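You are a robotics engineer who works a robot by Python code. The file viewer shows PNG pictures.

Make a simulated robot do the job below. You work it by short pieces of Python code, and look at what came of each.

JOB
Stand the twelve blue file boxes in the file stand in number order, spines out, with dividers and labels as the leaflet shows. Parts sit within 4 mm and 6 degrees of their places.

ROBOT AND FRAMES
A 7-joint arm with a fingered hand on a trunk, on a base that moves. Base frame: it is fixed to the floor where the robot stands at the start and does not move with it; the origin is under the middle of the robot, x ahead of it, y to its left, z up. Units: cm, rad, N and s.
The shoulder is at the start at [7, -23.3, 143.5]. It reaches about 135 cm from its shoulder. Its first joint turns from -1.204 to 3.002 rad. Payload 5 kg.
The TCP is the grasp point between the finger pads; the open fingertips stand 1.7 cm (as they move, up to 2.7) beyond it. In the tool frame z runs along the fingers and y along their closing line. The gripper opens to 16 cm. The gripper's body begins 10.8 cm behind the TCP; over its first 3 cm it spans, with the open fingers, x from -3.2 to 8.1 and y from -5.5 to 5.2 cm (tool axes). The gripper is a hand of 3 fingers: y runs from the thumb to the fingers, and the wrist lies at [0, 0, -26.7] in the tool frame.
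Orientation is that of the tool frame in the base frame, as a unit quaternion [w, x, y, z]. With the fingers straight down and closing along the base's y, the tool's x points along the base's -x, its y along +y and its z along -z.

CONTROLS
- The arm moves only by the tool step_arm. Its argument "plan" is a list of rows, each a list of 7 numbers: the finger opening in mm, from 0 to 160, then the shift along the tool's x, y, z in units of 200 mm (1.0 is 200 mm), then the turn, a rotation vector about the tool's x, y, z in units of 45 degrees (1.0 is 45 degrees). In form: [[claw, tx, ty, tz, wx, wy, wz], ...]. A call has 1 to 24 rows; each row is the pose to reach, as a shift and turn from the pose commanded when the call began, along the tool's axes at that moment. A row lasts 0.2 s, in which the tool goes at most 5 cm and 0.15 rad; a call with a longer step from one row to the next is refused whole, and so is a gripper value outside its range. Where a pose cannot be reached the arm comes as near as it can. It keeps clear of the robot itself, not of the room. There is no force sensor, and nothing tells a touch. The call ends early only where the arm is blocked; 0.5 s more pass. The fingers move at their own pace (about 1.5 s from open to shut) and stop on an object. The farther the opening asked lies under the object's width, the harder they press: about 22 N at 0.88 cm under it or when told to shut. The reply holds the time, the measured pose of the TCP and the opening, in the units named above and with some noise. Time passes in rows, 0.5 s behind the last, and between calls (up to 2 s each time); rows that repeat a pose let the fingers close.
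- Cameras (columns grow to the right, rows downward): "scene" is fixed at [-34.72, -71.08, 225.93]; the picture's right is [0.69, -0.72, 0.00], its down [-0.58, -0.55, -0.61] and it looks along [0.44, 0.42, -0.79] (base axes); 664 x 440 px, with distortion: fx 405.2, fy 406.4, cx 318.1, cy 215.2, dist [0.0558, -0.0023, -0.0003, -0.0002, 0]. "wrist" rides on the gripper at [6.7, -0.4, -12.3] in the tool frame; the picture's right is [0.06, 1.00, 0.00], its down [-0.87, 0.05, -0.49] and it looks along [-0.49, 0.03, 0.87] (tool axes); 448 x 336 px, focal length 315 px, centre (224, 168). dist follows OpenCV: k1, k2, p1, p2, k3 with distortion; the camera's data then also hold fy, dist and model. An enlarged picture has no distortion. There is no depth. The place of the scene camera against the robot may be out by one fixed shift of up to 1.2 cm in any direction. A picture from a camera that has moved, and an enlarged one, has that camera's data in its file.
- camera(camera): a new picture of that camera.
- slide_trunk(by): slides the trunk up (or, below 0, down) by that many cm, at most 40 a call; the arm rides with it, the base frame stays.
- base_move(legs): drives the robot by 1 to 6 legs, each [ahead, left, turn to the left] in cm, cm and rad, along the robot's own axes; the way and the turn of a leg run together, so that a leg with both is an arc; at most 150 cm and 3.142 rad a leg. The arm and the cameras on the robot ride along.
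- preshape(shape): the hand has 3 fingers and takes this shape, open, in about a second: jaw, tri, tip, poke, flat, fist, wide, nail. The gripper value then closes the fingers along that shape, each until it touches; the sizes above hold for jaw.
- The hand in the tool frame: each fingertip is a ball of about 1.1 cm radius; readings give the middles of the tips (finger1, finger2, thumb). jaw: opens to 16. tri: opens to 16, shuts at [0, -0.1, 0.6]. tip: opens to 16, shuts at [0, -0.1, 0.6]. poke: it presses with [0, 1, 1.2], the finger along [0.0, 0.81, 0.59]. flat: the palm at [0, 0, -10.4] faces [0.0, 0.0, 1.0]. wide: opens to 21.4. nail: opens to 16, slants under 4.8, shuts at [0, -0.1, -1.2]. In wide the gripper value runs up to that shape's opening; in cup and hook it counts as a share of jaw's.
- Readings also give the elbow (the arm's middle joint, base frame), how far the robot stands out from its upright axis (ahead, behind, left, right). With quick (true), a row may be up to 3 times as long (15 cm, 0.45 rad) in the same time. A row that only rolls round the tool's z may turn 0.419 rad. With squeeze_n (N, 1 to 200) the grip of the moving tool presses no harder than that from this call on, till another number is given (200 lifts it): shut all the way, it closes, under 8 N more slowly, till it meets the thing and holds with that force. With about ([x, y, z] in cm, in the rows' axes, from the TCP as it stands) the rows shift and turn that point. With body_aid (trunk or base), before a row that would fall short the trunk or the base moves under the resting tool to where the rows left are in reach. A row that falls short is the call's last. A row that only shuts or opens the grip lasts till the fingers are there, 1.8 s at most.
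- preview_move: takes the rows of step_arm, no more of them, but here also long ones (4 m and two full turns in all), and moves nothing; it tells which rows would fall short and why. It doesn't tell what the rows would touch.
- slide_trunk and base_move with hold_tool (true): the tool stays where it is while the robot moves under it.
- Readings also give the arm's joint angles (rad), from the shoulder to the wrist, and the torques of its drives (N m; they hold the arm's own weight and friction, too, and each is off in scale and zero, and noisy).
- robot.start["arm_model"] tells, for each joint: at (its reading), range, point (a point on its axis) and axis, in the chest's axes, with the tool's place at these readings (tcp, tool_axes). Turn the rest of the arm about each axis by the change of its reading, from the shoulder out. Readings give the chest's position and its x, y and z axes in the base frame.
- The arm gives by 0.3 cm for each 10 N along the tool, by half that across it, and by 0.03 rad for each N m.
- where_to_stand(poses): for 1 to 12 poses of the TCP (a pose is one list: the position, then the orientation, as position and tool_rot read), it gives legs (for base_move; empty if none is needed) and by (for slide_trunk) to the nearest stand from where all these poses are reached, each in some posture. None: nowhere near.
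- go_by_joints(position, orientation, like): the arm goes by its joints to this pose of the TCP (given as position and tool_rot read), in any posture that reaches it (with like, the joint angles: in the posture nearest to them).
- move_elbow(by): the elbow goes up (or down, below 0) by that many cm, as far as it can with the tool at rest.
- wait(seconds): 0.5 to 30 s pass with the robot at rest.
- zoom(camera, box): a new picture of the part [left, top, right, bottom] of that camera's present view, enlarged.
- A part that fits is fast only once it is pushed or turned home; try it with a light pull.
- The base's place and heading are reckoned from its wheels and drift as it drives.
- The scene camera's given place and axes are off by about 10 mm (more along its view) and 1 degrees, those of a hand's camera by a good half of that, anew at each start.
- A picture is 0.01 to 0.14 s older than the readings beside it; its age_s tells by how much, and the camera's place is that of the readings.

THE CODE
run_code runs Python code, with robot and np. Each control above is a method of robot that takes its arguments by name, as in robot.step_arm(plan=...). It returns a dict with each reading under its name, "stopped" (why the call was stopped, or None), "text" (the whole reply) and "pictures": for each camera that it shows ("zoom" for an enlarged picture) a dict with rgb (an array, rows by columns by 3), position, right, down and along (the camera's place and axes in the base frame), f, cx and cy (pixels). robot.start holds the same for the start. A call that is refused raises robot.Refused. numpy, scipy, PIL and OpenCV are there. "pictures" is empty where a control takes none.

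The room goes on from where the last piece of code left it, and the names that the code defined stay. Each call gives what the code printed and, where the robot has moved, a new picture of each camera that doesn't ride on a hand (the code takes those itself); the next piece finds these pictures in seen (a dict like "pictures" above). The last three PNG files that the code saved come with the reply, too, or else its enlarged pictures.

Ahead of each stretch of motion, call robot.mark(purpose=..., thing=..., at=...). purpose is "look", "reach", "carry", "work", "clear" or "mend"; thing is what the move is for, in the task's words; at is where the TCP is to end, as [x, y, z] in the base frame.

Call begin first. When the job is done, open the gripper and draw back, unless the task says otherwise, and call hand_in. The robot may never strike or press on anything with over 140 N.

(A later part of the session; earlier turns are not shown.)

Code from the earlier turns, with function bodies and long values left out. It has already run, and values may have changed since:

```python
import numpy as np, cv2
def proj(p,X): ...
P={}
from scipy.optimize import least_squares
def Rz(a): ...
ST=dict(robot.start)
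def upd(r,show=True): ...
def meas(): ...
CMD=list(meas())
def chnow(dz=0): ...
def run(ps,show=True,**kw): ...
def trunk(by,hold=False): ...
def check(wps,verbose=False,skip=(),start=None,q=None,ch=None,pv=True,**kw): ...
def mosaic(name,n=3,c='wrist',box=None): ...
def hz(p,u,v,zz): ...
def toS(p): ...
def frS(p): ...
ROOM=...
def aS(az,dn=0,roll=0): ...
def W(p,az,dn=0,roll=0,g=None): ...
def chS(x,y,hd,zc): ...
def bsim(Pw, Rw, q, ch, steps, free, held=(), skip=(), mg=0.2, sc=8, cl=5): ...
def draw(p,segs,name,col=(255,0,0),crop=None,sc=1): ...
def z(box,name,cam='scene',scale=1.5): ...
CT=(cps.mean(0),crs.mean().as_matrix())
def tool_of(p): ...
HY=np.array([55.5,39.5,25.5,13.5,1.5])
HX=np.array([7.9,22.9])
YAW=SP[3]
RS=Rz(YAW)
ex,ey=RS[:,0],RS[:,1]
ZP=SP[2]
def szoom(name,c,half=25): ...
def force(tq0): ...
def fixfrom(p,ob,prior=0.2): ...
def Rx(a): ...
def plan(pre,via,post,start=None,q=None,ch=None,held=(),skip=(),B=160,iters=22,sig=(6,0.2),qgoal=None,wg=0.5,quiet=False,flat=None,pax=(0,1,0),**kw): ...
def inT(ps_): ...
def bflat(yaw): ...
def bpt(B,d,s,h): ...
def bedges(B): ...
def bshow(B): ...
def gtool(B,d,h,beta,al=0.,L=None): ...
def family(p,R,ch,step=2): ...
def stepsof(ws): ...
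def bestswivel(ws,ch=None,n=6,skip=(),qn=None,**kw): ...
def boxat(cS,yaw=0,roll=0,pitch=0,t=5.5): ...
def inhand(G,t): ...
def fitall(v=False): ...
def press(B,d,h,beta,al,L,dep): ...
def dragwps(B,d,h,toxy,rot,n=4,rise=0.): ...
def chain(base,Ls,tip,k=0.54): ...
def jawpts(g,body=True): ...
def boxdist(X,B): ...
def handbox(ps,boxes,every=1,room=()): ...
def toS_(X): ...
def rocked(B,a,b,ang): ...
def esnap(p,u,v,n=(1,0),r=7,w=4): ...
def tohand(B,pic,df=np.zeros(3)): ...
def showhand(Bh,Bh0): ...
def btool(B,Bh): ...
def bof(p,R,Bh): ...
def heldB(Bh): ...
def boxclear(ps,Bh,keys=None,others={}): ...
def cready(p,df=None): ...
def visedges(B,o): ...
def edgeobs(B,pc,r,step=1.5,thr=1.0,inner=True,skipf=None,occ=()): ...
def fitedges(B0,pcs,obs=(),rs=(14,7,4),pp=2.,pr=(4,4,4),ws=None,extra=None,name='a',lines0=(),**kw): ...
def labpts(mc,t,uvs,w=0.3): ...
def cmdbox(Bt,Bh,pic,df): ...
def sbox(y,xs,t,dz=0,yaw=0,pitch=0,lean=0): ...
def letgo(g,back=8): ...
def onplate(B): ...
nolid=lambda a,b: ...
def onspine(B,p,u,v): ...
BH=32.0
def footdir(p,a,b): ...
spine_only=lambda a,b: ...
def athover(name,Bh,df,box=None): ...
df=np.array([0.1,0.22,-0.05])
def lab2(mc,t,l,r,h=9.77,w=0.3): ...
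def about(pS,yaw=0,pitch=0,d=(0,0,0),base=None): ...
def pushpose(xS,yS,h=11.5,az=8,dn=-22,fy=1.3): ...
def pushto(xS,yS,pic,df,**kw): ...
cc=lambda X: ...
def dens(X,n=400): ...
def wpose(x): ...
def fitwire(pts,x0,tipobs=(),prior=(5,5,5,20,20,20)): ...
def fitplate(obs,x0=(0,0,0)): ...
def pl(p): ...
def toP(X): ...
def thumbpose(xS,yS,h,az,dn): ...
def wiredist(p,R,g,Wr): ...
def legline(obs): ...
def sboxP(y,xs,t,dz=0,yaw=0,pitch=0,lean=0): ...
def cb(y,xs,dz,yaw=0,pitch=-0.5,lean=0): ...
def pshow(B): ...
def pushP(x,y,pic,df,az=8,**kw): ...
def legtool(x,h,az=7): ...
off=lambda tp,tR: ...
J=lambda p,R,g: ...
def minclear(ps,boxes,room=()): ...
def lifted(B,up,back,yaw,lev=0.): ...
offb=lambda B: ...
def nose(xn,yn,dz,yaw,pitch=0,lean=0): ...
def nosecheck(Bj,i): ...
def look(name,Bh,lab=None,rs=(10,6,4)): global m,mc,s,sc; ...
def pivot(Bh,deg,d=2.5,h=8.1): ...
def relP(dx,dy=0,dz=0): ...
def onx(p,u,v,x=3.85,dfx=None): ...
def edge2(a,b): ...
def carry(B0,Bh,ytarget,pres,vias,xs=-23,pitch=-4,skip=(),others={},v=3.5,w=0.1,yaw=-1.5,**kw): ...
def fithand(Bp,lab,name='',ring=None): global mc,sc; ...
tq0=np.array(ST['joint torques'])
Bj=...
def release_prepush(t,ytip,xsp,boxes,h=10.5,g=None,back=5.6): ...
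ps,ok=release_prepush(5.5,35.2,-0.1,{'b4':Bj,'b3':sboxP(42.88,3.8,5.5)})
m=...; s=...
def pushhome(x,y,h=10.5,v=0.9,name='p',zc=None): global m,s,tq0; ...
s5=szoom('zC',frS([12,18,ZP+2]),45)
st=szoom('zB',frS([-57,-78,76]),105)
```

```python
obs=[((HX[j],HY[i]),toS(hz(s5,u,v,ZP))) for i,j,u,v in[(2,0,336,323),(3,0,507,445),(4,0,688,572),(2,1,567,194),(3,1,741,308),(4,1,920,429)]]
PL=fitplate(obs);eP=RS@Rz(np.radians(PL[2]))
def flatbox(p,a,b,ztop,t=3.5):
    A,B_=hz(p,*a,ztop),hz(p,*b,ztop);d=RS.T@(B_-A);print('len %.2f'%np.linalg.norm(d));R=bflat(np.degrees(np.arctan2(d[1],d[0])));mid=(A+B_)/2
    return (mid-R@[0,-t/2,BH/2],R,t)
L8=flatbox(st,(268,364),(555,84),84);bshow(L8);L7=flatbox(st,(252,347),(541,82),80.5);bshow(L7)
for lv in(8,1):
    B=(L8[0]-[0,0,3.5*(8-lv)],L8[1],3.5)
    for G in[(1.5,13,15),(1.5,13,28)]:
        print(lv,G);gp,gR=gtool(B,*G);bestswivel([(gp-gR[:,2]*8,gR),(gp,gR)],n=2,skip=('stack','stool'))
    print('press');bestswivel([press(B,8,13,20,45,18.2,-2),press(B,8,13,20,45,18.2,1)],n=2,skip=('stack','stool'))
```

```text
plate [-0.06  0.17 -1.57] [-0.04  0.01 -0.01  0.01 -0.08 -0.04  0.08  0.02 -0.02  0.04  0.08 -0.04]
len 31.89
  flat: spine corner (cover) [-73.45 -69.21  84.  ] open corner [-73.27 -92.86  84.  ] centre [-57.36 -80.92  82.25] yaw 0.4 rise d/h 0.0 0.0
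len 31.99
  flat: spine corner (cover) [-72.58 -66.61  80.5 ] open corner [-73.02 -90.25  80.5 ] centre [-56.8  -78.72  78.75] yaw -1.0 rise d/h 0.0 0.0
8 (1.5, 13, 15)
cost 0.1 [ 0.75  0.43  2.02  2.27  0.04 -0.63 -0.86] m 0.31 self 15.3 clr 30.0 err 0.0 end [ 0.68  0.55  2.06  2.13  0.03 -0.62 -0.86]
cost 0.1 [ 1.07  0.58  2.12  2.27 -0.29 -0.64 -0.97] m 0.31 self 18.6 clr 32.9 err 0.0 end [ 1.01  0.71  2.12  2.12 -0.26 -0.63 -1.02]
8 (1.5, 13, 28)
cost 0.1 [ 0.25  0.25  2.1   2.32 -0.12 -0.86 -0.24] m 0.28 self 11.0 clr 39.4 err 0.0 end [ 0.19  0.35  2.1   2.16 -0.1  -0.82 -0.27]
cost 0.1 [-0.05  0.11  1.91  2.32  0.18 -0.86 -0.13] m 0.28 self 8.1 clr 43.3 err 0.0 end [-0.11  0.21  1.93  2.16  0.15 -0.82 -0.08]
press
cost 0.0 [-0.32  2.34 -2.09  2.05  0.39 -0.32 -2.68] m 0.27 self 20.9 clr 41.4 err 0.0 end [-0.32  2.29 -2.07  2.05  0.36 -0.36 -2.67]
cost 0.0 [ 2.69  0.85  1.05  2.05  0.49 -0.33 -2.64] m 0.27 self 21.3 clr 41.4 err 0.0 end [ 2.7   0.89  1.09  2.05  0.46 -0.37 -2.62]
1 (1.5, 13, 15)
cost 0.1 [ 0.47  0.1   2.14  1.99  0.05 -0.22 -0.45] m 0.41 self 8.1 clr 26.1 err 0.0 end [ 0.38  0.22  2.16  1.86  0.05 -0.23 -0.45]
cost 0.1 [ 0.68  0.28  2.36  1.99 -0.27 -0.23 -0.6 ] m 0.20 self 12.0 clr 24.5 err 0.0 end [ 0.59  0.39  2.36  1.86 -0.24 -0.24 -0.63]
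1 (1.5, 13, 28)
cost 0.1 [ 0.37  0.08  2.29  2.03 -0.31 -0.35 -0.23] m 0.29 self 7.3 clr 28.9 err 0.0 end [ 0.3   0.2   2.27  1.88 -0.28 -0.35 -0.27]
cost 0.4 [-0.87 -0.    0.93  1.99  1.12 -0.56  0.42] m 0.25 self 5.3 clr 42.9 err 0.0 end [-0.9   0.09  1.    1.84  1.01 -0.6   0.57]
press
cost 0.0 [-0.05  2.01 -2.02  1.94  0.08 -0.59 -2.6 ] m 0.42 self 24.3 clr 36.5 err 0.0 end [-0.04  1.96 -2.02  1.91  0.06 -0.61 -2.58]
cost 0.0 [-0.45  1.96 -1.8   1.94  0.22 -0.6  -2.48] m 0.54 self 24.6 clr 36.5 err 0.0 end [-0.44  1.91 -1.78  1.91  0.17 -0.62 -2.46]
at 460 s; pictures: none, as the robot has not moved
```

```python
print({k:v for k,v in ST.items() if k not in('pictures','text')})
import time
def cyc(lv,y,beta,press_=False):
    B=(L8[0]-[0,0,3.5*(8-lv)]+ey*(2.5 if not press_ else 6),L8[1],3.5);G=(1.6,13,beta);Bh=inhand(G,3.5);gp,gR=gtool(B,*G)
    ws=[(gp-gR[:,2]*8,gR),(gp,gR),(gp+[0,0,5]+ey*2,gR),btool(boxat([-37,-42,max(toS(gp)[2]+16,92)],-42,50,t=3.5),Bh),btool(sboxP(y,-23,3.5,2.5,pitch=-3),Bh),btool(sboxP(y,2,3.5,0,pitch=-3),Bh)]
    if press_:ws=[press((B[0]-ey*6,B[1],3.5),8,13,beta,35,18.2,1),press(B,8,13,beta,35,18.2,1)]+ws
    return ws
def evalbase(ch,ws):
    Q=family(ws[-1][0],ws[-1][1],ch,step=3);ws=ws[::-1]
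    if len(Q)==0:return 99,None,None,None
    B=len(Q);c,info,qe=bsim(np.tile(np.array([w[0] for w in ws]),(B,1,1)),np.tile(np.array([w[1] for w in ws]),(B,1,1,1)),Q,ch,stepsof(ws),[False]*len(ws),(),('stack','stool'),mg=0.3,sc=11)
    i=c.argmin();return c[i],info[i],Q[i],qe[i]
t0=time.time();print(evalbase(chnow(),cyc(8,27.8,25,True)),time.time()-t0)
```

```text
{'stopped': None, 'time_s': 460.4, 'position': [84.78, 58.5, 103.91], 'tool_rot': [-0.01, 0.559, 0.007, 0.829], 'opening': 0.37, 'shape': 'jaw', 'fingertips': [[1.57, 1.26, 0.52], [-1.49, 1.04, 0.51], [0.05, -1.41, 0.52]], 'joint angles': [0.702, 0.588, 0.084, 1.395, 0.503, -0.337, 1.63], 'joint torques': [42.31, 25.03, 8.77, 13.1, 0.2, 0.82, -0.24], 'elbow': [22.14, 36.06, 67.58], 'trunk travel left (down, up)': [-39.6, 54.4], 'robot x, y, heading': [-45.54, 40.77, 0.869], 'stands out': [100.8, 28.0, 28.0, 91.3], 'chest position': [-44.61, 40.79, 100.53], 'chest axes': [[0.6459, 0.7634, -0.004], [-0.7634, 0.6459, 0.0048], [0.0062, -0.0001, 1.0]], 'arm_model': {'at': [-0.20228, 2.09527, 0.12339, 2.08741, -1.21388, 0.38467, 0.67422], 'range': [[-1.15192, 2.96706], [-0.40143, 2.56563], [-2.56563, 2.56563], [0.03491, 2.51327], [-1.46608, 1.46608], [-2.00713, 2.00713], [-3.00197, 3.00197]], 'point': [[6.63, -13.7, 0.15], [6.63, -22.5, 0.2], [8.31, -37.03, 8.55], [15.96, -70.72, 27.69], [52.71, -53.1, 15.33], [54.95, -55.96, 6.64], [54.97, -56.02, 1.14]], 'axis': [[0.0, -1.0, 0.0057], [-0.9801, 0.0012, 0.1984], [0.0993, -0.8628, 0.4957], [0.0498, 0.5019, 0.8635], [0.5772, -0.72, 0.3852], [0.7811, 0.6244, -0.0034], [0.0041, -0.0106, -0.9999]], 'slides': [False, False, False, False, False, False, False], 'tcp': [55.06, -56.24, -20.03], 'tool_axes': [[-1.0, -0.0001, -0.0041], [-0.0001, 0.9999, -0.0106], [0.0041, -0.0106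, -0.9999]]}, "joints allow a turn about the tool's z of": [3.491, -5.585], 'stopped in row 9': 'the arm was blocked; the commanded pose is now the measured one'}
(np.float64(45.32998101983499), array([-0.08,  7.73,  0.63,  0.56]), array([ 1.64,  0.02,  1.97,  1.33, -0.84, -0.41,  0.04]), array([ 1.76,  1.08,  1.5 ,  2.07,  0.87, -0.78, -2.41])) 0.4151017665863037
at 460 s; pictures: none, as the robot has not moved
```

```python
CASES=[cyc(8,31.5,22,True),cyc(1,3.8,22,True)]
RES={}
def trybase(x,y,hd,zc,cases=CASES):
    ch=chS(x,y,hd,zc);tot=0;inf=[]
    for ws in cases:
        c,i,q0_,q1_=evalbase(ch,ws);tot+=c;inf.append((i,q0_,q1_))
        if c>12:tot+=12;break
    RES[(x,y,hd,zc)]=(tot,inf);return tot
t0=time.time()
for hd in(-25,0,25):
    for x,y in[(-125,7),(-115,7),(-120,-8),(-108,7)]:
        for zc in(105,125):
            if time.time()-t0<45:trybase(x,y,hd,zc)
for k,v in sorted(RES.items(),key=lambda t:t[1][0])[:12]:print(k,round(v[0],1),[i[0] for i in v[1]])
print(time.time()-t0)
```

```text
(-125, 7, 25, 125) 62.5 [array([ 0.17, -0.8 , 14.43,  0.02])]
(-125, 7, 25, 105) 70.0 [array([-0.24,  2.35, 13.42,  0.04])]
(-108, 7, 25, 125) 76.5 [array([ 0.03, -2.41, 16.84,  0.26])]
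(-115, 7, 25, 125) 92.3 [array([-0.31,  4.09, 16.59,  0.26])]
(-108, 7, 0, 125) 105.2 [array([-0.16, -4.29, 16.8 ,  0.03])]
(-125, 7, -25, 105) 111 [None]
(-125, 7, -25, 125) 111 [None]
(-115, 7, -25, 105) 111 [None]
(-115, 7, -25, 125) 111 [None]
(-120, -8, -25, 105) 111 [None]
(-120, -8, -25, 125) 111 [None]
(-108, 7, -25, 105) 111 [None]
6.430717468261719
at 460 s; pictures: none, as the robot has not moved
```

```python
CA=[cyc(8,31.5,25),cyc(1,3.8,25)];RES={}
t0=time.time()
for hd in(0,20,40,60):
    for x,y in[(-135,7),(-125,7),(-112,10),(-130,-10),(-115,-10),(-125,-25),(-100,10)]:
        for zc in(90,110,130):
            if time.time()-t0<50:trybase(x,y,hd,zc,CA)
for k,v in sorted(RES.items(),key=lambda t:t[1][0])[:14]:print(k,round(v[0],1),[(i[0],i[1],i[2]) for i in v[1]])
print(time.time()-t0,len(RES))
```

```text
(-135, 7, 40, 110) 10.0 [(array([ 0.25,  6.6 , 13.06,  0.03]), array([1.05, 0.21, 0.22, 0.7 , 0.36, 0.34, 1.41]), array([-0.3 ,  0.21,  0.97,  2.16,  1.1 , -0.62, -0.31])), (array([ 0.32,  7.64, 18.48,  0.  ]), array([0.73, 0.51, 0.21, 1.1 , 0.29, 0.07, 1.69]), array([-0.42,  0.16,  0.74,  1.77,  1.12, -0.35,  0.18]))]
(-135, 7, 60, 130) 10.9 [(array([ 0.2 ,  6.82, 16.65,  0.04]), array([0.72, 0.54, 0.32, 0.68, 0.55, 0.44, 1.75]), array([-0.77,  0.11,  0.91,  1.78,  1.27, -0.59,  0.38])), (array([ 0.24,  7.88, 18.48,  0.01]), array([0.24, 0.74, 0.45, 0.98, 0.55, 0.24, 2.05]), array([-0.57,  0.17,  0.75,  1.19,  1.22, -0.36,  0.79]))]
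(-135, 7, 40, 90) 12.4 [(array([0.15, 8.31, 9.93, 0.07]), array([1.21, 0.19, 0.27, 0.81, 0.3 , 0.13, 1.23]), array([ 0.03,  0.44,  1.09,  2.31,  1.24, -0.85, -0.93])), (array([ 0.17,  7.38, 18.48,  0.  ]), array([ 0.93,  0.54,  0.22,  1.17,  0.21, -0.15,  1.58]), array([-0.26,  0.13,  1.  ,  2.11,  0.99, -0.54, -0.24]))]
(-135, 7, 60, 110) 13.8 [(array([ 0.22, 10.03, -0.38,  0.02]), array([ 1.4 ,  0.27,  1.87,  0.93, -0.79, -0.14,  0.06]), array([ 0.87,  0.58,  2.35,  2.13, -0.49, -0.59, -0.75])), (array([ 0.26,  6.22, 18.48,  0.  ]), array([ 0.2 ,  0.9 ,  0.45,  1.22,  0.5 , -0.09,  2.04]), array([-0.71,  0.09,  0.93,  1.7 ,  1.21, -0.51,  0.43]))]
(-135, 7, 60, 90) 15.9 [(array([-0.08, 11.43, 13.75,  0.07]), array([ 0.94,  0.61,  0.33,  1.08,  0.38, -0.08,  1.41]), array([-0.87,  0.36,  1.42,  2.23,  1.55, -1.1 , -0.45])), (array([ 0.19,  6.06, 18.48,  0.  ]), array([ 0.82,  0.65,  0.89,  1.31, -0.1 , -0.22,  1.29]), array([ 0.09,  0.07,  1.86,  2.08,  0.35, -0.49, -0.28]))]
(-125, 7, 40, 130) 19.1 [(array([ 0.08,  6.18, 16.72,  0.01]), array([ 0.76,  0.21, -0.01,  0.84,  0.64,  0.36,  1.69]), array([-0.71,  0.22,  0.57,  1.96,  1.38, -0.5 ,  0.23])), (array([ 0.02, 10.51, 18.48,  0.  ]), array([ 0.43,  0.58, -0.08,  1.18,  0.69,  0.1 ,  2.01]), array([-0.57,  0.32,  0.25,  1.35,  1.45, -0.44,  0.73]))]
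(-125, 7, 60, 130) 32.8 [(array([ 0.2 ,  3.06, 16.68,  0.  ]), array([0.47, 0.44, 0.35, 1.11, 0.6 , 0.25, 1.67]), array([-0.84, -0.05,  0.9 ,  1.91,  1.24, -0.53,  0.42]))]
(-125, 7, 40, 110) 33.7 [(array([-0.08, 10.11, 16.96,  0.  ]), array([ 0.83,  0.34, -0.2 ,  1.1 ,  0.7 , -0.02,  1.66]), array([-0.76,  0.33,  0.75,  2.29,  1.54, -0.73, -0.18]))]
(-130, -10, 60, 110) 37.7 [(array([ 0.02,  4.85, 16.67,  0.01]), array([0.9 , 0.45, 0.16, 0.85, 0.63, 0.19, 1.53]), array([-0.47,  0.02,  1.04,  2.39,  1.44, -0.54, -0.47]))]
(-125, 7, 40, 90) 38.8 [(array([-0.04, 10.29, 17.31,  0.3 ]), array([ 1.01,  0.3 , -0.07,  1.19,  0.56, -0.17,  1.43]), array([ 0.04,  0.35,  1.26,  2.48,  1.16, -0.97, -1.01]))]
(-125, 7, 60, 110) 40.1 [(array([ 0.05,  3.38, 16.95,  0.01]), array([ 0.54,  0.55,  0.3 ,  1.34,  0.58, -0.06,  1.55]), array([-0.88, -0.05,  1.16,  2.22,  1.2 , -0.77,  0.13]))]
(-130, -10, 40, 110) 41.7 [(array([ 0.04,  4.39, 16.8 ,  0.72]), array([1.24, 0.05, 0.28, 0.36, 0.44, 0.59, 1.31]), array([-0.16,  0.01,  0.72,  2.4 ,  1.28, -0.38, -0.64]))]
(-130, -10, 60, 90) 47.5 [(array([-0.09,  8.54,  9.91,  0.09]), array([1.13, 0.32, 0.5 , 0.98, 0.32, 0.12, 1.03]), array([ 0.8 ,  0.32,  1.67,  2.57,  0.46, -0.82, -1.23]))]
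(-130, -10, 40, 90) 47.7 [(array([-0.08,  7.18, 15.62,  0.12]), array([1.35, 0.06, 0.14, 0.52, 0.5 , 0.3 , 1.29]), array([ 0.46,  0.12,  0.9 ,  2.59,  1.19, -0.57, -1.39]))]
27.953024864196777 84
at 460 s; pictures: none, as the robot has not moved
```

```python
def stackseq(lv,beta,h=15,al=25):
    B0=(L8[0]-[0,0,3.5*(8-lv)],L8[1],3.5);B=(B0[0]+ey*5.7,B0[1],3.5);gp,gR=gtool(B,1.8,h,beta)
    return [press(B0,3.3,h,beta,al,18.2,-2),press(B0,3.3,h,beta,al,18.2,1),press(B,3.3,h,beta,al,18.2,1),(gp-gR[:,2]*3,gR),(gp,gR),(gp+[0,0,6],gR)]
def lst(ch,ws,n=3):
    Q=family(ws[0][0],ws[0][1],ch,step=1);B=len(Q)
    if not B:print('   none');return
    c,info,qe=bsim(np.tile(np.array([w[0] for w in ws]),(B,1,1)),np.tile(np.array([w[1] for w in ws]),(B,1,1,1)),Q,ch,stepsof(ws),[False]*len(ws),(),('stack','stool'),mg=0.3,sc=11)
    for lo,hi in[(-3,-0.3),(-0.3,1.4),(1.4,3)]:
        I=[i for i in np.argsort(c) if lo<=Q[i,2]<hi][:1]
        for i in I:print('   c %.1f'%c[i],Q[i].round(2),info[i].round(2),qe[i].round(2))
for b in[(-125.5,7,55,100.5),(-125.5,7,55,118),(-132,7,45,100),(-132,7,45,115),(-128,7,30,110)]:
    print(b)
    for lv in(8,2):print('  lv',lv);lst(chS(*b),stackseq(lv,22))
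```

```text
(-125.5, 7, 55, 100.5)
  lv 8
   c 2.0 [-0.71  2.23 -1.73  2.18  0.09 -0.82 -2.31] [ 0.12 21.3  42.45  0.07] [-0.88  2.2  -1.35  2.24 -1.04 -0.93 -1.37]
   c 3.2 [ 2.61  0.89  1.36  2.18  0.   -0.82 -2.37] [ 0.02 21.26 43.69  0.08] [ 2.43  0.96  1.73  2.24 -1.13 -0.95 -1.4 ]
   c 1.0 [ 0.58  0.71  1.87  2.15  1.05 -1.01 -1.63] [ 0.23 10.69 31.45  0.05] [ 0.4   0.42  1.88  2.26  0.32 -0.82 -0.76]
  lv 2
   c 22.8 [ 1.11  2.35 -2.25  2.   -0.67 -1.18 -2.98] [-0.03 15.74 41.49  0.13] [ 1.68  2.6  -2.13  2.02 -1.3  -1.87 -3.  ]
   c 6.3 [-0.77  0.07  1.28  2.    0.68 -1.15  0.49] [ 0.1   5.82 43.5   0.03] [-0.86  0.18  1.    2.02  1.34 -0.76  0.15]
   c 0.8 [ 0.55  0.42  2.2   2.01  0.21 -0.86 -0.86] [ 0.3   9.11 21.76  0.02] [ 0.56  0.28  2.21  2.07 -0.19 -0.46 -0.54]
(-125.5, 7, 55, 118)
  lv 8
   c 23.7 [-0.91  1.98 -1.29  2.05 -0.36 -0.92 -1.96] [-0.41 24.33 41.54  0.03] [-0.88  1.84 -1.01  2.05 -1.59 -0.9  -1.12]
   c 7.2 [-0.75  0.08  1.34  2.04  0.68 -1.2   0.42] [ 0.06  6.02 44.81  0.06] [-0.89  0.2   1.02  2.06  1.39 -0.82  0.1 ]
   c 0.6 [ 0.59  0.47  2.16  2.05  0.28 -0.9  -0.97] [ 0.31  9.98 21.97  0.03] [ 0.6   0.32  2.2   2.12 -0.19 -0.52 -0.58]
  lv 2
   c 18.7 [ 0.63  1.61 -2.41  1.74 -0.75 -0.99 -2.04] [-0.2  23.83 43.51  0.03] [ 0.61  1.36 -2.41  1.67 -1.67 -0.86 -1.16]
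   c 6.1 [-0.75  0.06  1.08  1.74  0.7  -0.89  0.68] [ 0.22  5.35 43.5   0.01] [-0.72  0.11  0.89  1.74  1.23 -0.53  0.4 ]
   c 3.3 [ 0.41  0.25  2.28  1.77  0.02 -0.59 -0.53] [ 0.26  6.31 22.93  0.  ] [ 0.44  0.14  2.26  1.81 -0.18 -0.13 -0.41]
(-132, 7, 45, 100)
  lv 8
   c 2.8 [-0.52  2.41 -1.41  2.13 -0.33 -0.69 -2.32] [ 0.16 19.33 44.81  0.02] [-0.8   2.4  -1.12  2.17 -1.11 -0.81 -1.59]
   c 112.0 [-0.88  0.47  1.37  2.13  0.25 -1.59  0.86] [-0.95 14.26 43.27  0.07] [-1.98  0.72  1.31  2.2   0.29 -1.69  1.89]
   c 0.7 [ 1.08  0.54  1.62  2.11  0.78 -0.78 -1.66] [ 0.29 11.4  24.93  0.02] [ 0.85  0.34  1.66  2.2   0.22 -0.66 -1.03]
  lv 2
   c 3.1 [ 1.78  2.5  -2.11  1.96 -0.47 -1.38  2.3 ] [ 0.1  18.   39.7   0.05] [ 1.36  2.2  -2.17  2.02 -0.32 -1.78  2.66]
   c 1.2 [-0.41  0.26  1.17  1.93  1.   -1.07 -0.08] [ 0.28  8.88 43.5   0.  ] [-0.46  0.27  1.    1.97  1.17 -0.63 -0.09]
   c 0.6 [ 0.99  0.42  2.06  1.97  0.15 -0.69 -1.19] [ 0.39 11.15 21.43  0.01] [ 0.91  0.27  2.1   2.02 -0.31 -0.38 -0.81]
(-132, 7, 45, 115)
  lv 8
   c 6.4 [ 1.91  2.56 -1.92  2.01 -0.84 -1.41  2.38] [-0.01 16.33 43.14  0.08] [ 1.56  2.34 -2.02  2.07 -0.77 -1.79  2.76]
   c 1.2 [-0.29  0.31  1.25  1.99  1.12 -1.11 -0.38] [ 0.19  8.99 44.81  0.01] [-0.38  0.29  1.08  2.05  1.14 -0.68 -0.23]
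   c 0.6 [ 1.02  0.45  1.95  2.03  0.3  -0.74 -1.3 ] [ 0.42 11.16 21.18  0.01] [ 0.92  0.27  1.99  2.09 -0.21 -0.46 -0.85]
  lv 2
   c 33.0 [ 1.7   2.23 -2.5   1.77 -0.28 -1.33  2.61] [-0.32 21.47 40.05  0.03] [ 1.59  2.01 -2.62  1.81 -0.17 -1.79  2.76]
   c 1.5 [-0.55  0.24  0.97  1.73  0.85 -0.93  0.4 ] [ 0.2   9.05 43.5   0.  ] [-0.55  0.29  0.78  1.73  1.25 -0.53  0.23]
   c 0.8 [ 0.78  0.32  2.21  1.77 -0.02 -0.53 -0.9 ] [ 0.3   8.97 23.2   0.  ] [ 0.76  0.2   2.21  1.8  -0.36 -0.14 -0.7 ]
(-128, 7, 30, 110)
  lv 8
   c 22.7 [-0.76  2.41 -0.86  2.14 -0.69 -0.79 -2.1 ] [-0.13 18.81 44.81  0.02] [-1.11  2.49 -0.61  2.16 -1.44 -0.73 -1.31]
   c 2.9 [ 0.2   0.27  1.09  2.11  1.25 -0.97 -0.97] [ 0.19  6.98 44.81  0.02] [ 0.01  0.22  0.93  2.18  0.99 -0.62 -0.55]
   c 0.6 [ 1.6   0.29  2.    2.15  0.01 -0.71 -1.68] [ 0.31 12.06 28.68  0.02] [ 1.39  0.12  2.07  2.2  -0.55 -0.54 -1.08]
  lv 2
   c 59.2 [ 1.83  1.93 -2.48  1.87 -1.09 -1.4  -3.  ] [-0.27 21.86 36.86  0.65] [ 2.28  2.15 -2.64  1.88 -1.28 -2.05 -3.13]
   c 1.3 [-0.36  0.28  0.76  1.88  1.02 -0.93  0.06] [ 0.23  9.16 43.5   0.  ] [-0.36  0.3   0.6   1.89  1.23 -0.48 -0.  ]
   c 1.0 [ 1.11  0.17  2.17  1.92 -0.16 -0.58 -1.12] [ 0.31  8.58 24.92  0.01] [ 1.03  0.03  2.2   1.94 -0.57 -0.24 -0.84]
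at 460 s; pictures: none, as the robot has not moved
```

```python
def cyc2(lv,y,beta=25,h=15):
    ws=stackseq(lv,beta,h);Bh=inhand((1.8,h,beta),3.5);zz=toS(ws[-1][0])[2]
    return ws+[btool(boxat([-37,-42,0.45*zz+0.55*108],-38,50,t=3.5),Bh),btool(sboxP(y,-23,3.5,2.5,pitch=-3),Bh),btool(sboxP(y,1.5,3.5,0,pitch=-3),Bh)]
CA=[cyc2(8,27.8),cyc2(2,11),cyc2(5,31.5)];RES={}
t0=time.time()
for hd in(28,36,44):
    for x in(-128,-132,-136):
        for zc in(102,110,118):
            if time.time()-t0<55:trybase(x,11,hd,zc,CA)
for k,v in sorted(RES.items(),key=lambda t:t[1][0])[:8]:
    print(k,round(v[0],1))
    for i in v[1]:print('    ',i[0],i[1],i[2])
print(time.time()-t0,len(RES))
```

```text
(-132, 11, 44, 118) 9.6
     [ 0.26  9.89 18.41  0.02] [0.78 0.39 0.1  1.   0.5  0.16 1.64] [-0.6   0.3   1.19  1.94  0.66 -1.17  0.34]
     [ 0.25 10.28 18.86  0.01] [0.57 0.59 0.12 1.17 0.48 0.04 1.83] [-0.68  0.29  0.91  1.65  0.65 -0.9   0.71]
     [ 0.29  9.11 16.48  0.01] [0.82 0.35 0.09 0.94 0.5  0.2  1.61] [-0.65  0.28  1.06  1.81  0.64 -1.02  0.53]
(-136, 11, 44, 110) 9.8
     [ 0.24 10.28 17.68  0.02] [0.91 0.39 0.16 0.91 0.4  0.16 1.55] [-0.45  0.43  1.25  1.93  0.91 -1.25 -0.07]
     [ 0.36 10.27 18.86  0.  ] [0.72 0.58 0.2  1.1  0.34 0.04 1.72] [-0.53  0.3   1.07  1.72  0.66 -0.96  0.43]
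     [ 0.31  9.01 13.32  0.01] [0.96 0.33 0.2  0.85 0.38 0.22 1.48] [-0.43  0.32  1.21  1.85  0.72 -1.08  0.15]
(-132, 11, 44, 110) 13.7
     [ 0.21 10.35 18.4   0.05] [0.82 0.4  0.11 1.07 0.46 0.06 1.57] [-0.52  0.36  1.29  2.    0.81 -1.27  0.04]
     [ 0.11 11.74 18.86  0.03] [ 0.62  0.73 -0.06  1.22  0.57 -0.13  1.95] [-0.8   0.35  0.93  1.78  0.64 -1.05  0.77]
     [ 0.24 10.51 16.95  0.01] [0.87 0.39 0.04 1.01 0.51 0.08 1.6 ] [-0.62  0.29  1.16  1.91  0.65 -1.13  0.39]
(-136, 11, 36, 110) 13.8
     [ 0.19  7.02 15.22  0.02] [1.03 0.21 0.19 0.78 0.32 0.27 1.43] [-0.19  0.47  1.08  1.93  1.13 -1.17 -0.43]
     [ 0.38  9.94 18.86  0.01] [0.86 0.39 0.2  1.01 0.25 0.11 1.58] [-0.34  0.31  0.97  1.73  0.74 -0.91  0.21]
     [ 0.12 10.41 17.68  0.05] [ 1.09  0.26 -0.12  0.64  0.54  0.23  1.7 ] [-0.54  0.48  0.91  1.85  0.85 -1.17  0.3 ]
(-136, 11, 44, 118) 14.1
     [ 0.35  8.25 16.48  0.01] [0.88 0.34 0.26 0.84 0.35 0.3  1.51] [-0.43  0.34  1.22  1.87  0.75 -1.12  0.1 ]
     [ 0.39  9.64 18.86  0.  ] [0.68 0.52 0.27 1.03 0.32 0.16 1.7 ] [-0.5   0.28  1.02  1.59  0.64 -0.83  0.51]
     [ 0.39  6.78 11.88  0.02] [0.94 0.29 0.32 0.77 0.3  0.36 1.41] [-0.39  0.26  1.19  1.75  0.65 -0.94  0.23]
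(-128, 11, 36, 118) 14.1
     [ 0.15  8.68 18.4   0.01] [ 0.8   0.29 -0.09  1.03  0.57  0.12  1.66] [-0.66  0.38  0.99  2.01  0.79 -1.21  0.34]
     [ 0.16 11.92 18.86  0.01] [ 0.63  0.5  -0.06  1.22  0.53  0.    1.83] [-0.7   0.38  0.72  1.72  0.75 -0.94  0.72]
     [ 0.19  7.55 17.54  0.01] [ 0.84  0.23 -0.07  0.97  0.57  0.17  1.62] [-0.68  0.35  0.87  1.88  0.75 -1.06  0.52]
(-136, 11, 44, 102) 15.4
     [0.2  6.05 6.32 0.03] [1.05 0.21 0.6  0.98 0.05 0.14 1.07] [ 0.09  0.53  1.41  1.96  1.22 -1.12 -0.99]
     [ 0.3  10.87 18.86  0.01] [ 0.78  0.63  0.13  1.14  0.35 -0.08  1.74] [-0.51  0.32  1.15  1.82  0.69 -1.07  0.29]
     [ 0.25 10.42 13.63  0.01] [1.02 0.36 0.15 0.9  0.39 0.11 1.47] [-0.4   0.39  1.26  1.91  0.86 -1.19 -0.07]
(-132, 11, 36, 110) 16.8
     [ 0.09  8.42 18.41  0.03] [0.93 0.26 0.02 0.96 0.45 0.13 1.56] [-0.4   0.47  1.06  2.    1.12 -1.26 -0.24]
     [ 0.29 11.01 18.86  0.  ] [ 0.76  0.46  0.04  1.16  0.39 -0.    1.72] [-0.53  0.34  0.89  1.79  0.75 -0.98  0.41]
     [ 0.25  5.75 12.41  0.01] [0.97 0.16 0.17 0.9  0.36 0.22 1.4 ] [-0.32  0.31  1.08  1.92  0.81 -1.06 -0.02]
20.686048984527588 27
at 460 s; pictures: none, as the robot has not moved
```

```python
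g=z([0,130,330,440],'zA',scale=1.6)
th=np.linspace(0,2*np.pi,60)
circ=lambda x,y,zz:np.array([frS([x+28*np.cos(a),y+28*np.sin(a),zz]) for a in th])
draw(g,[circ(-133.5,11,0),circ(-125.5,7,0),[frS([-72.5,42.5,80]),frS([-170,42.5,80])],[frS([-72.5,42.5,0]),frS([-170,42.5,0])]],'a')
print(toS([*ST['robot x, y, heading'][:2],0]),np.degrees(ST['robot x, y, heading'][2]-YAW))
```

```text
[-125.79    7.2     0.  ] 54.72530908704991
at 460 s; pictures: zA.png, a.png
```

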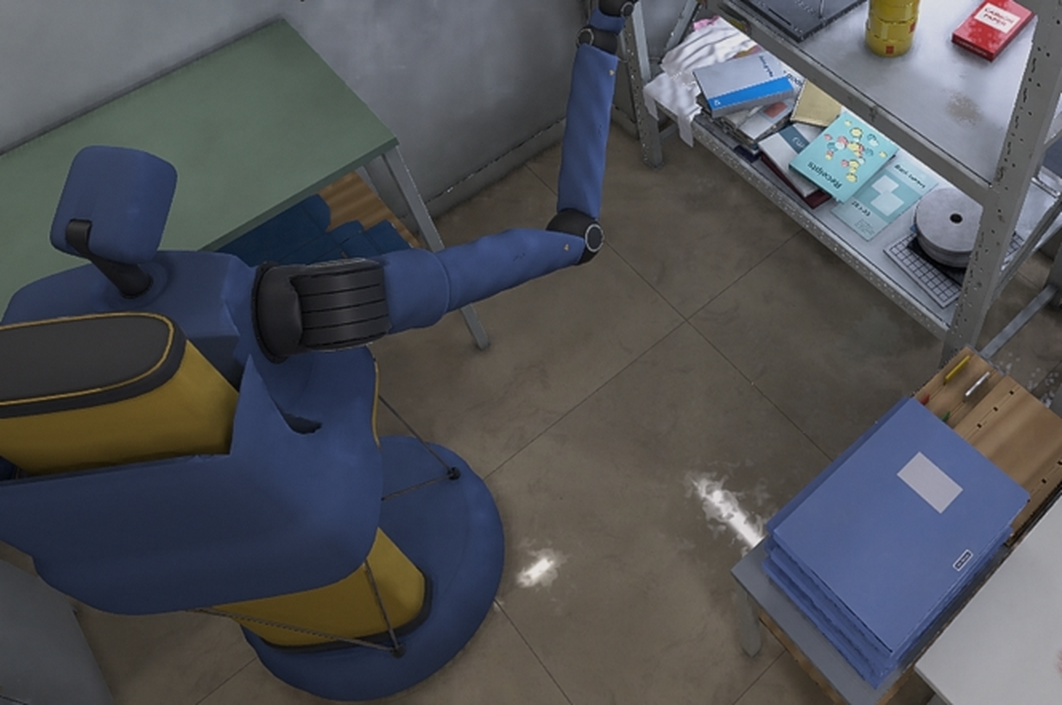

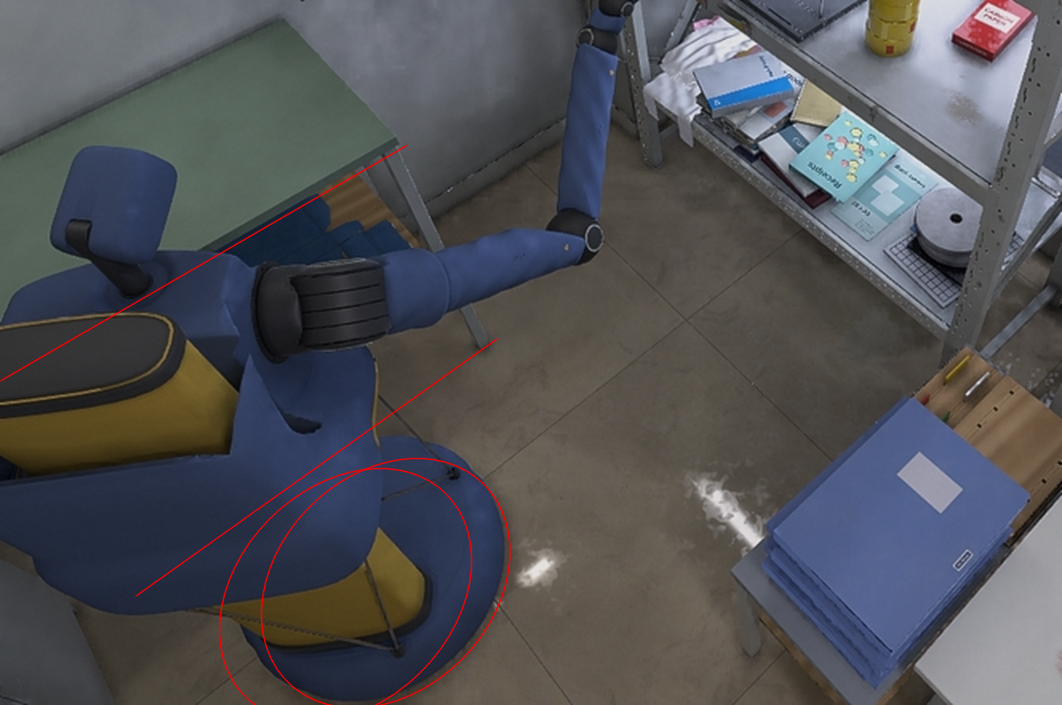

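```python
print('wall',toS(hz(g,70,600,0)),toS(hz(g,115,705,0)))
robot.mark(purpose='clear',thing='file box A-04',at=list(map(float,relP(-14,-3,0)[0])))
ps,qe,ok=check([relP(-3,0,0)+(4,),(relP(-14,-3,0)[0],aS(3,-15,-15),40)],v=3,blend=1.5,skip=('b1','plate'))
bx,by,bh=ST['robot x, y, heading'];tgt=frS([-133.5,10.3,0]);dh=np.radians(45)+YAW-bh
# an arc leg: way in the robot's own axes, turned by half the turn
d=Rz(-(bh+dh/2))@(tgt-[bx,by,tgt[2]]);leg=[float(d[0]),float(d[1]),float(dh)];print(leg)
if ok:
    run(ps);robot.mark(purpose='reach',thing='top file box of the stack',at=list(map(float,frS([-58,-70,84]))))
    p0,R0=meas();upd(robot.base_move(legs=[leg]));CMD[:]=list(meas());print(ST['stopped'],toS([*ST['robot x, y, heading'][:2],0]),np.degrees(ST['robot x, y, heading'][2]-YAW))
    trunk(14.5);print(ST['chest position'],toS(meas()[0]),ST['joint angles'])
```

```text
wall [-181.24   51.89    0.  ] [-181.79   22.7     0.  ]
rows 7 min self 16.1 margin 0.67 err 0.000 clr 9 mid 14 qend [ 0.56  0.6   0.02  1.76  0.8  -0.68  1.15]
every row is in reach
[-2.600607047617477, 7.897154770269906, -0.16973866434314466]
t 462.2 pos [ 70.7   57.05 103.63] err [ 0.03 -0.03 -0.22] [0.11 0.05 0.47] open 3.88 elbow [19.3, 31.64, 63.2] q [ 0.56  0.6   0.01  1.78  0.8  -0.68  1.15]
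t 463.8 pos [64.57, 41.65, 103.62] open 3.9 elbow [9.47, 25.04, 63.65] q [ 0.56  0.6   0.01  1.78  0.8  -0.68  1.15] stop None
None [-133.36   10.15    0.  ] 45.50068858544365
t 466.1 pos [64.57, 41.78, 118.06] open 3.9 elbow [9.74, 25.25, 77.75] q [ 0.56  0.6   0.01  1.78  0.81 -0.68  1.14] stop None
[-51.83, 44.26, 114.88] [-16.17  17.68 118.06] [0.565, 0.599, 0.01, 1.78, 0.806, -0.684, 1.143]
at 466 s; pictures: scene
```

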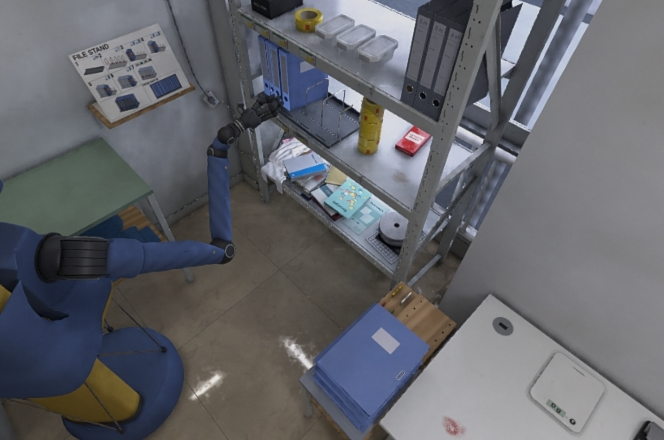

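```python
m=mosaic('cal1')
ROOM['b1']=([4.5,28,92],[29.5,56,124.5]);ROOM['stack']=([-74,-94,0],[-40.4,-66.2,84.5])
for k in('pileR','pileL','notes'):ROOM.pop(k,None)
ROOM['heap']=([-2,-50,0],[45,60,51])
BETA,HG=25,15
pp=press(L8,3.3,HG,BETA,25,18.2,-2.0);view=(pp[0]+RS@[2,21,2],Rz(np.radians(6))@pp[1]@Rx(-13))
fake=dict(position=view[0]+view[1]@CT[0],right=(view[1]@CT[1])[:,0],down=(view[1]@CT[1])[:,1],along=(view[1]@CT[1])[:,2],f=945,cx=672,cy=504)
print(proj(fake,[bpt(L8,0,0,h) for h in(0,27,32)]+[bpt(L8,0,0,29)-[0,0,21]]))
wps,qe,c=plan([],[W([-35,-18,105],-30,-5,-50,100)],[view+(150,)],cl=5,sc=10.5,mg=0.3,sig=(6,0.2),iters=30)
seq=stackseq(8,BETA,HG);ps,qe,ok=check(wps,True);check(seq,True,start=view,q=qe,skip=('stack','stool'));
```

```text
[[721.08 938.45]
 [836.26 219.83]
 [857.18  89.34]
 [328.68 115.13]]
cost 2.5 margin 0.22 self 8.8 clr 16.3 err 0.1 qend [-0.3   0.2   0.93  2.2   1.24 -0.8  -0.41]
  via [-38. -43. 113.] az -13 dn -10 y_z 0.97
0 [ 64.  41. 118.] [ 0.54  0.61  0.02  1.78  0.79 -0.69  1.15] e 0.00 self 16.3 elb [ 9. 24. 78.] clr 31 green 10
3 [ 60.  31. 117.] [ 0.33  0.76  0.15  1.93  0.76 -0.82  1.04] e 0.00 self 18.7 elb [ 6. 12. 78.] clr 36 upper 14
6 [ 55.  20. 116.] [ 0.    0.86  0.42  2.06  0.64 -0.9   0.99] e 0.00 self 20.5 elb [-1.  1. 79.] clr 30 stack 5
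9 [ 50.  10. 115.] [-0.3   0.83  0.77  2.13  0.39 -0.89  0.98] e 0.00 self 20.3 elb [-10.  -7.  80.] clr 25 stack 5
12 [ 45.  -1. 114.] [-0.53  0.74  1.07  2.16  0.13 -0.81  0.95] e 0.00 self 19.2 elb [-20. -11.  80.] clr 25 stack 5
15 [ 40. -12. 113.] [-0.7   0.65  1.29  2.13 -0.02 -0.68  0.86] e 0.00 self 17.7 elb [-29. -14.  82.] clr 24 stack 8
18 [ 34. -17. 108.] [-0.72  0.52  1.28  2.17  0.1  -0.75  0.67] e 0.00 self 15.6 elb [-35. -12.  79.] clr 25 stack 10
21 [ 28. -18.  98.] [-0.56  0.38  1.09  2.24  0.55 -0.9   0.23] e 0.00 self 12.7 elb [-36.  -3.  71.] clr 29 stack 14
24 [ 21. -19.  88.] [-0.36  0.25  0.97  2.24  1.01 -0.87 -0.24] e 0.00 self 9.9 elb [-34.   7.  64.] clr 29 stack 14
27 [ 17. -19.  81.] [-0.26  0.18  0.96  2.2   1.2  -0.79 -0.42] e 0.00 self 8.3 elb [-33.  14.  62.] clr 29 stack 14
27 [ 17. -19.  81.] [-0.26  0.18  0.96  2.2   1.2  -0.79 -0.42] e 0.00 self 8.3 elb [-33.  14.  62.] clr 29 stack 14
rows 28 min self 8.3 margin 0.27 err 0.000 clr 24 stack 9 qend [-0.26  0.18  0.96  2.2   1.2  -0.79 -0.42]
every row is in reach
0 [ 17. -20.  81.] [-0.27  0.18  0.97  2.19  1.19 -0.81 -0.41] e 0.00 self 8.5 elb [-33.  13.  62.] clr 45 green 0
3 [ 15. -30.  80.] [-0.35  0.26  1.14  2.08  1.06 -1.02 -0.26] e 0.00 self 10.1 elb [-34.   7.  64.] clr 47 green 0
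6 [ 14. -38.  78.] [-0.37  0.28  1.28  1.97  0.83 -1.11 -0.08] e 0.00 self 10.7 elb [-34.   5.  65.] clr 40 desk 14
9 [ 14. -35.  78.] [-0.38  0.24  1.18  2.    0.96 -0.95 -0.12] e 0.00 self 9.9 elb [-35.   7.  65.] clr 44 desk 14
12 [ 15. -35.  83.] [-0.41  0.24  1.13  1.98  0.95 -0.67 -0.05] e 0.00 self 9.8 elb [-37.   6.  65.] clr 44 desk 14
15 [ 15. -37.  88.] [-0.42  0.29  1.17  2.    0.95 -0.71 -0.08] e 0.00 self 11.0 elb [-35.   3.  66.] clr 44 desk 14
15 [ 15. -37.  88.] [-0.42  0.29  1.17  2.    0.95 -0.71 -0.08] e 0.00 self 11.0 elb [-35.   3.  66.] clr 44 desk 14
rows 16 min self 8.5 margin 0.27 err 0.000 clr 40 desk 14 qend [-0.42  0.29  1.17  2.    0.95 -0.71 -0.08]
at 466 s; pictures: scene, cal1.png
```

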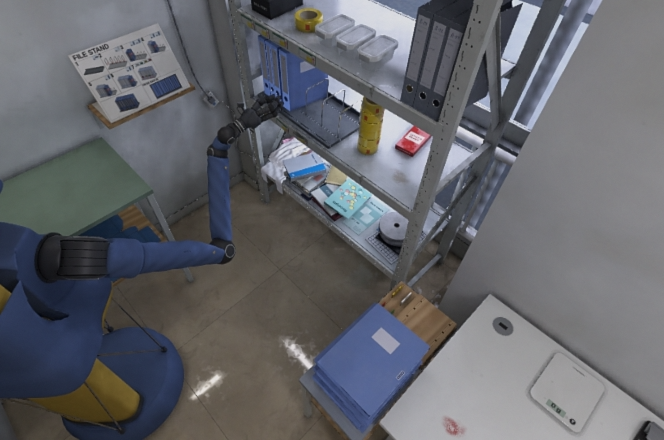

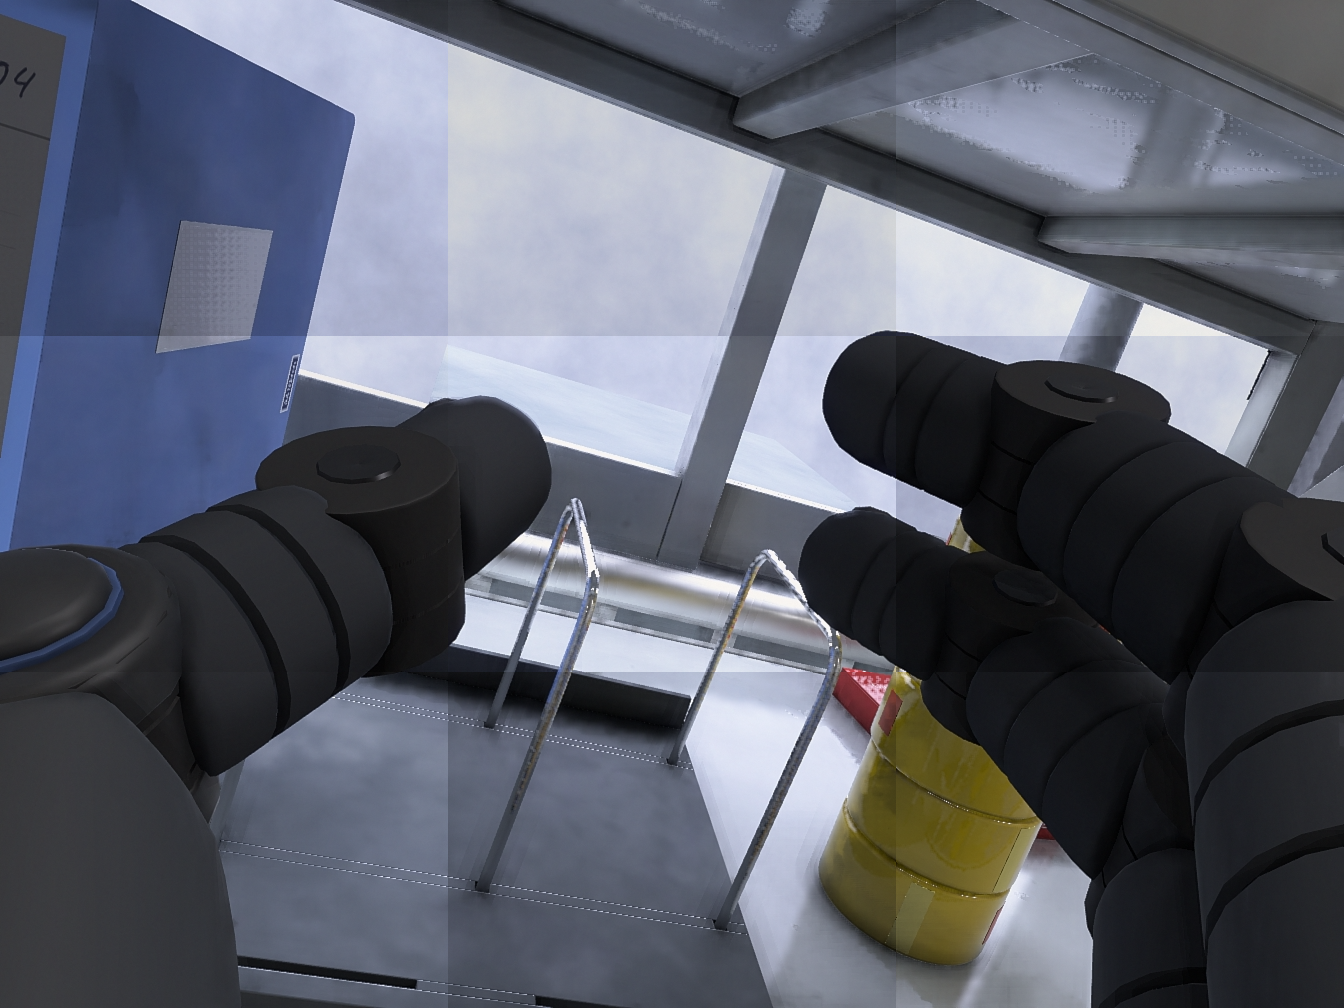

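```python
PP=lambda x,y,zz=ZP:frS(pl([x,y,zz]))
df_old=df.copy()
df=fixfrom(m,[(PP(7.9,13.5),482,886),(PP(22.9,13.5),490,724),(PP(7.9,1.5),722,925),(PP(22.9,1.5),673,763),(PP(1.5,19.5-3.575),416,984),(PP(1.5,7.5+3.575),537,999)],prior=1.0);print(RS.T@df_old)
wps,qe,c=plan([],[W([-38,-25,104],-28,-5,-55,100)],[view+(150,)],cl=5,sc=8.5,mg=0.2,sig=(5,0.2),iters=30)
ps,qe,ok=check(wps,v=4.2,w=0.13)
if ok:run(ps);m=mosaic('k8')
```

```text
fix [-0.04 -0.46 -0.02] [ 0.5  0.  -0.3 -0.5 -1.   0.1 -0.6 -2.   1.4  0.1 -0.5  1.4]
[ 0.08  0.23 -0.05]
cost 2.0 margin 0.16 self 9.4 clr 16.3 err 0.0 qend [-0.34  0.23  0.89  2.2   1.3  -0.82 -0.4 ]
  via [-38. -24. 112.] az -8 dn -12 y_z 0.92
rows 24 min self 9.2 margin 0.18 err 0.000 clr 25 stack 5 qend [-0.32  0.22  0.9   2.2   1.28 -0.81 -0.4 ]
every row is in reach
t 472.1 pos [ 17.13 -19.74  81.08] err [ 0.15 -0.27 -0.03] [ 0.12 -0.12 -0.04] open 14.78 elbow [-33.22, 12.39, 62.07] q [-0.28  0.19  0.94  2.2   1.23 -0.8  -0.42]
at 472 s; pictures: scene, k8.png
```

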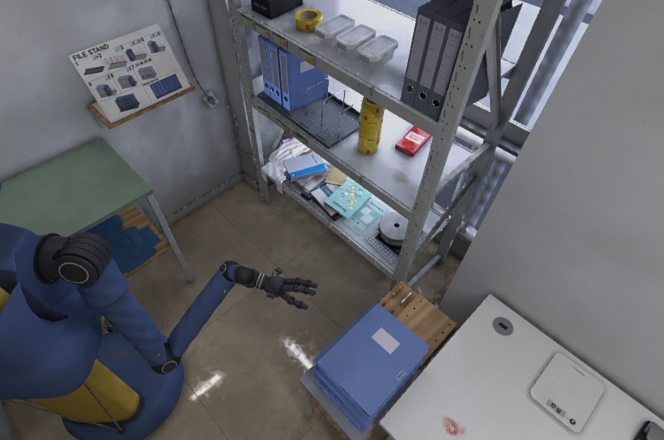

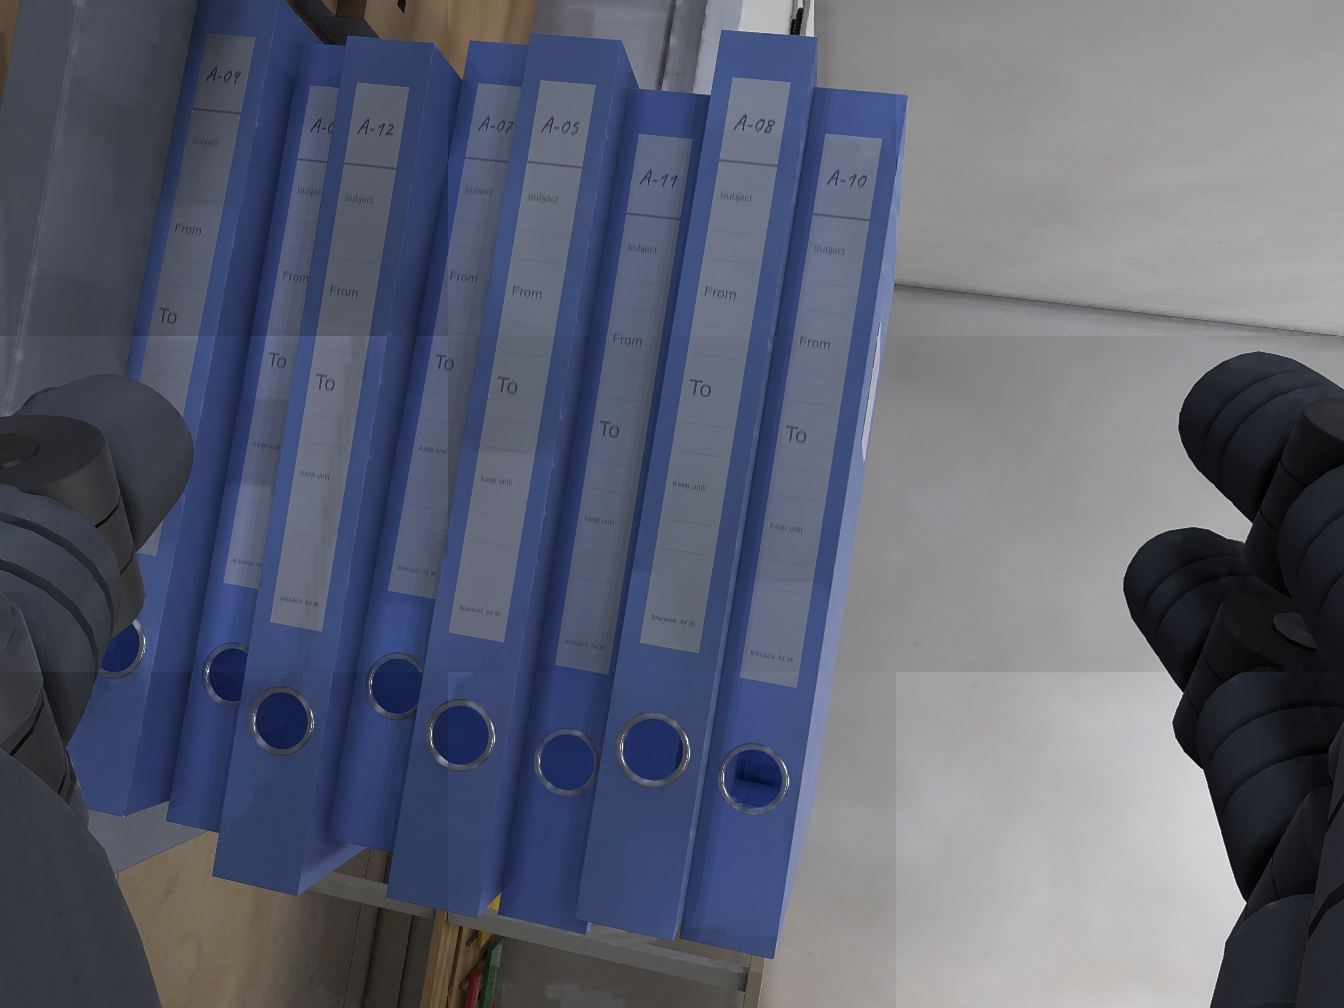

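```python
mc=cready(m)
OB={8:[((0,-1,32),907,96),((0,-1,0),775,958),((0,1,0),681,938),((0,0,6.22),754,778)],
7:[((0,1,32),721,30),((0,-1,32),817,39),((0,1,0),576,919),((0,-1,0),674,940),((0,0,6.22),654,749)],
6:[((0,1,32),625,89),((0,1,0),499,916),((0,-1,0),586,934),((0,0,6.22),567,762)],
5:[((0,1,32),532,34),((0,-1,32),623,41),((0,1,0),386,897),((0,-1,0),478,917),((0,0,6.22),461,735)],
4:[((0,1,32),470,41),((0,1,0),329,837),((0,0,6.22),399,685)],
3:[((0,1,32),347,36),((0,-1,32),433,43),((0,1,0),213,876),((0,-1,0),298,895),((0,0,6.22),282,720)],
2:[((0,1,32),300,43),((0,1,0),167,821),((0,0,6.22),234,675)],
1:[((0,-1,0),123,817),((0,0.61,30.4),208,34),((0,-0.61,30.4),255,37),((0,0,6.22),118,646)]}
def mkflat(x,y,yaw,zb):
    R=bflat(yaw);return (frS([x,y,zb+1.75]),R,3.5)
def res(v):
    r=[]
    for lv,ob in OB.items():
        B=mkflat(*v[3*lv-3:3*lv],v[24]+v[25]*(lv-1))
        for q_,u,w_ in ob:r+=list(proj(mc,bpt(B,*q_))[0]-[u,w_])
        r.append(v[3*lv-1]/3)
    return np.array(r+[(v[25]-3.5)/0.02])
v0=np.r_[np.ravel([[-73,-66.6 if lv%2 else -69,0] for lv in range(1,9)]),56,3.5]
o=least_squares(res,v0);v=o.x;print('rms',np.sqrt((o.fun**2).mean()),v[24:]);print(v[:24].reshape(8,3))
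STK={lv:mkflat(*v[3*lv-3:3*lv],v[24]+v[25]*(lv-1)) for lv in OB}
print('scene - wrist',RS.T@(bpt(L8,0,0,16)-bpt(STK[8],0,0,16)),RS.T@(bpt(L7,0,0,16)-bpt(STK[7],0,0,16)))
print('overhang at h=15',[round(float(toS(bpt(STK[lv],0,0,15))[1]-toS(bpt(STK[lv-1],0,0,15))[1]),2) for lv in range(2,9)])
draw(m,sum([bedges(B) for B in STK.values()],[]),'a')
```

```text
rms 0.9136306083828933 [55.93  3.51]
[[-72.65 -66.59  -1.08]
 [-73.47 -69.16   0.45]
 [-74.26 -67.19   1.48]
 [-72.56 -68.85  -0.83]
 [-73.39 -66.79   0.09]
 [-74.33 -69.53   2.19]
 [-72.58 -66.63  -0.49]
 [-73.39 -68.92   0.02]]
scene - wrist [-0.06 -0.18 -0.01] [-0.   -0.13  0.  ]
overhang at h=15 [-2.17, 2.24, -2.27, 2.31, -2.2, 2.2, -2.15]
at 472 s; pictures: a.png
```

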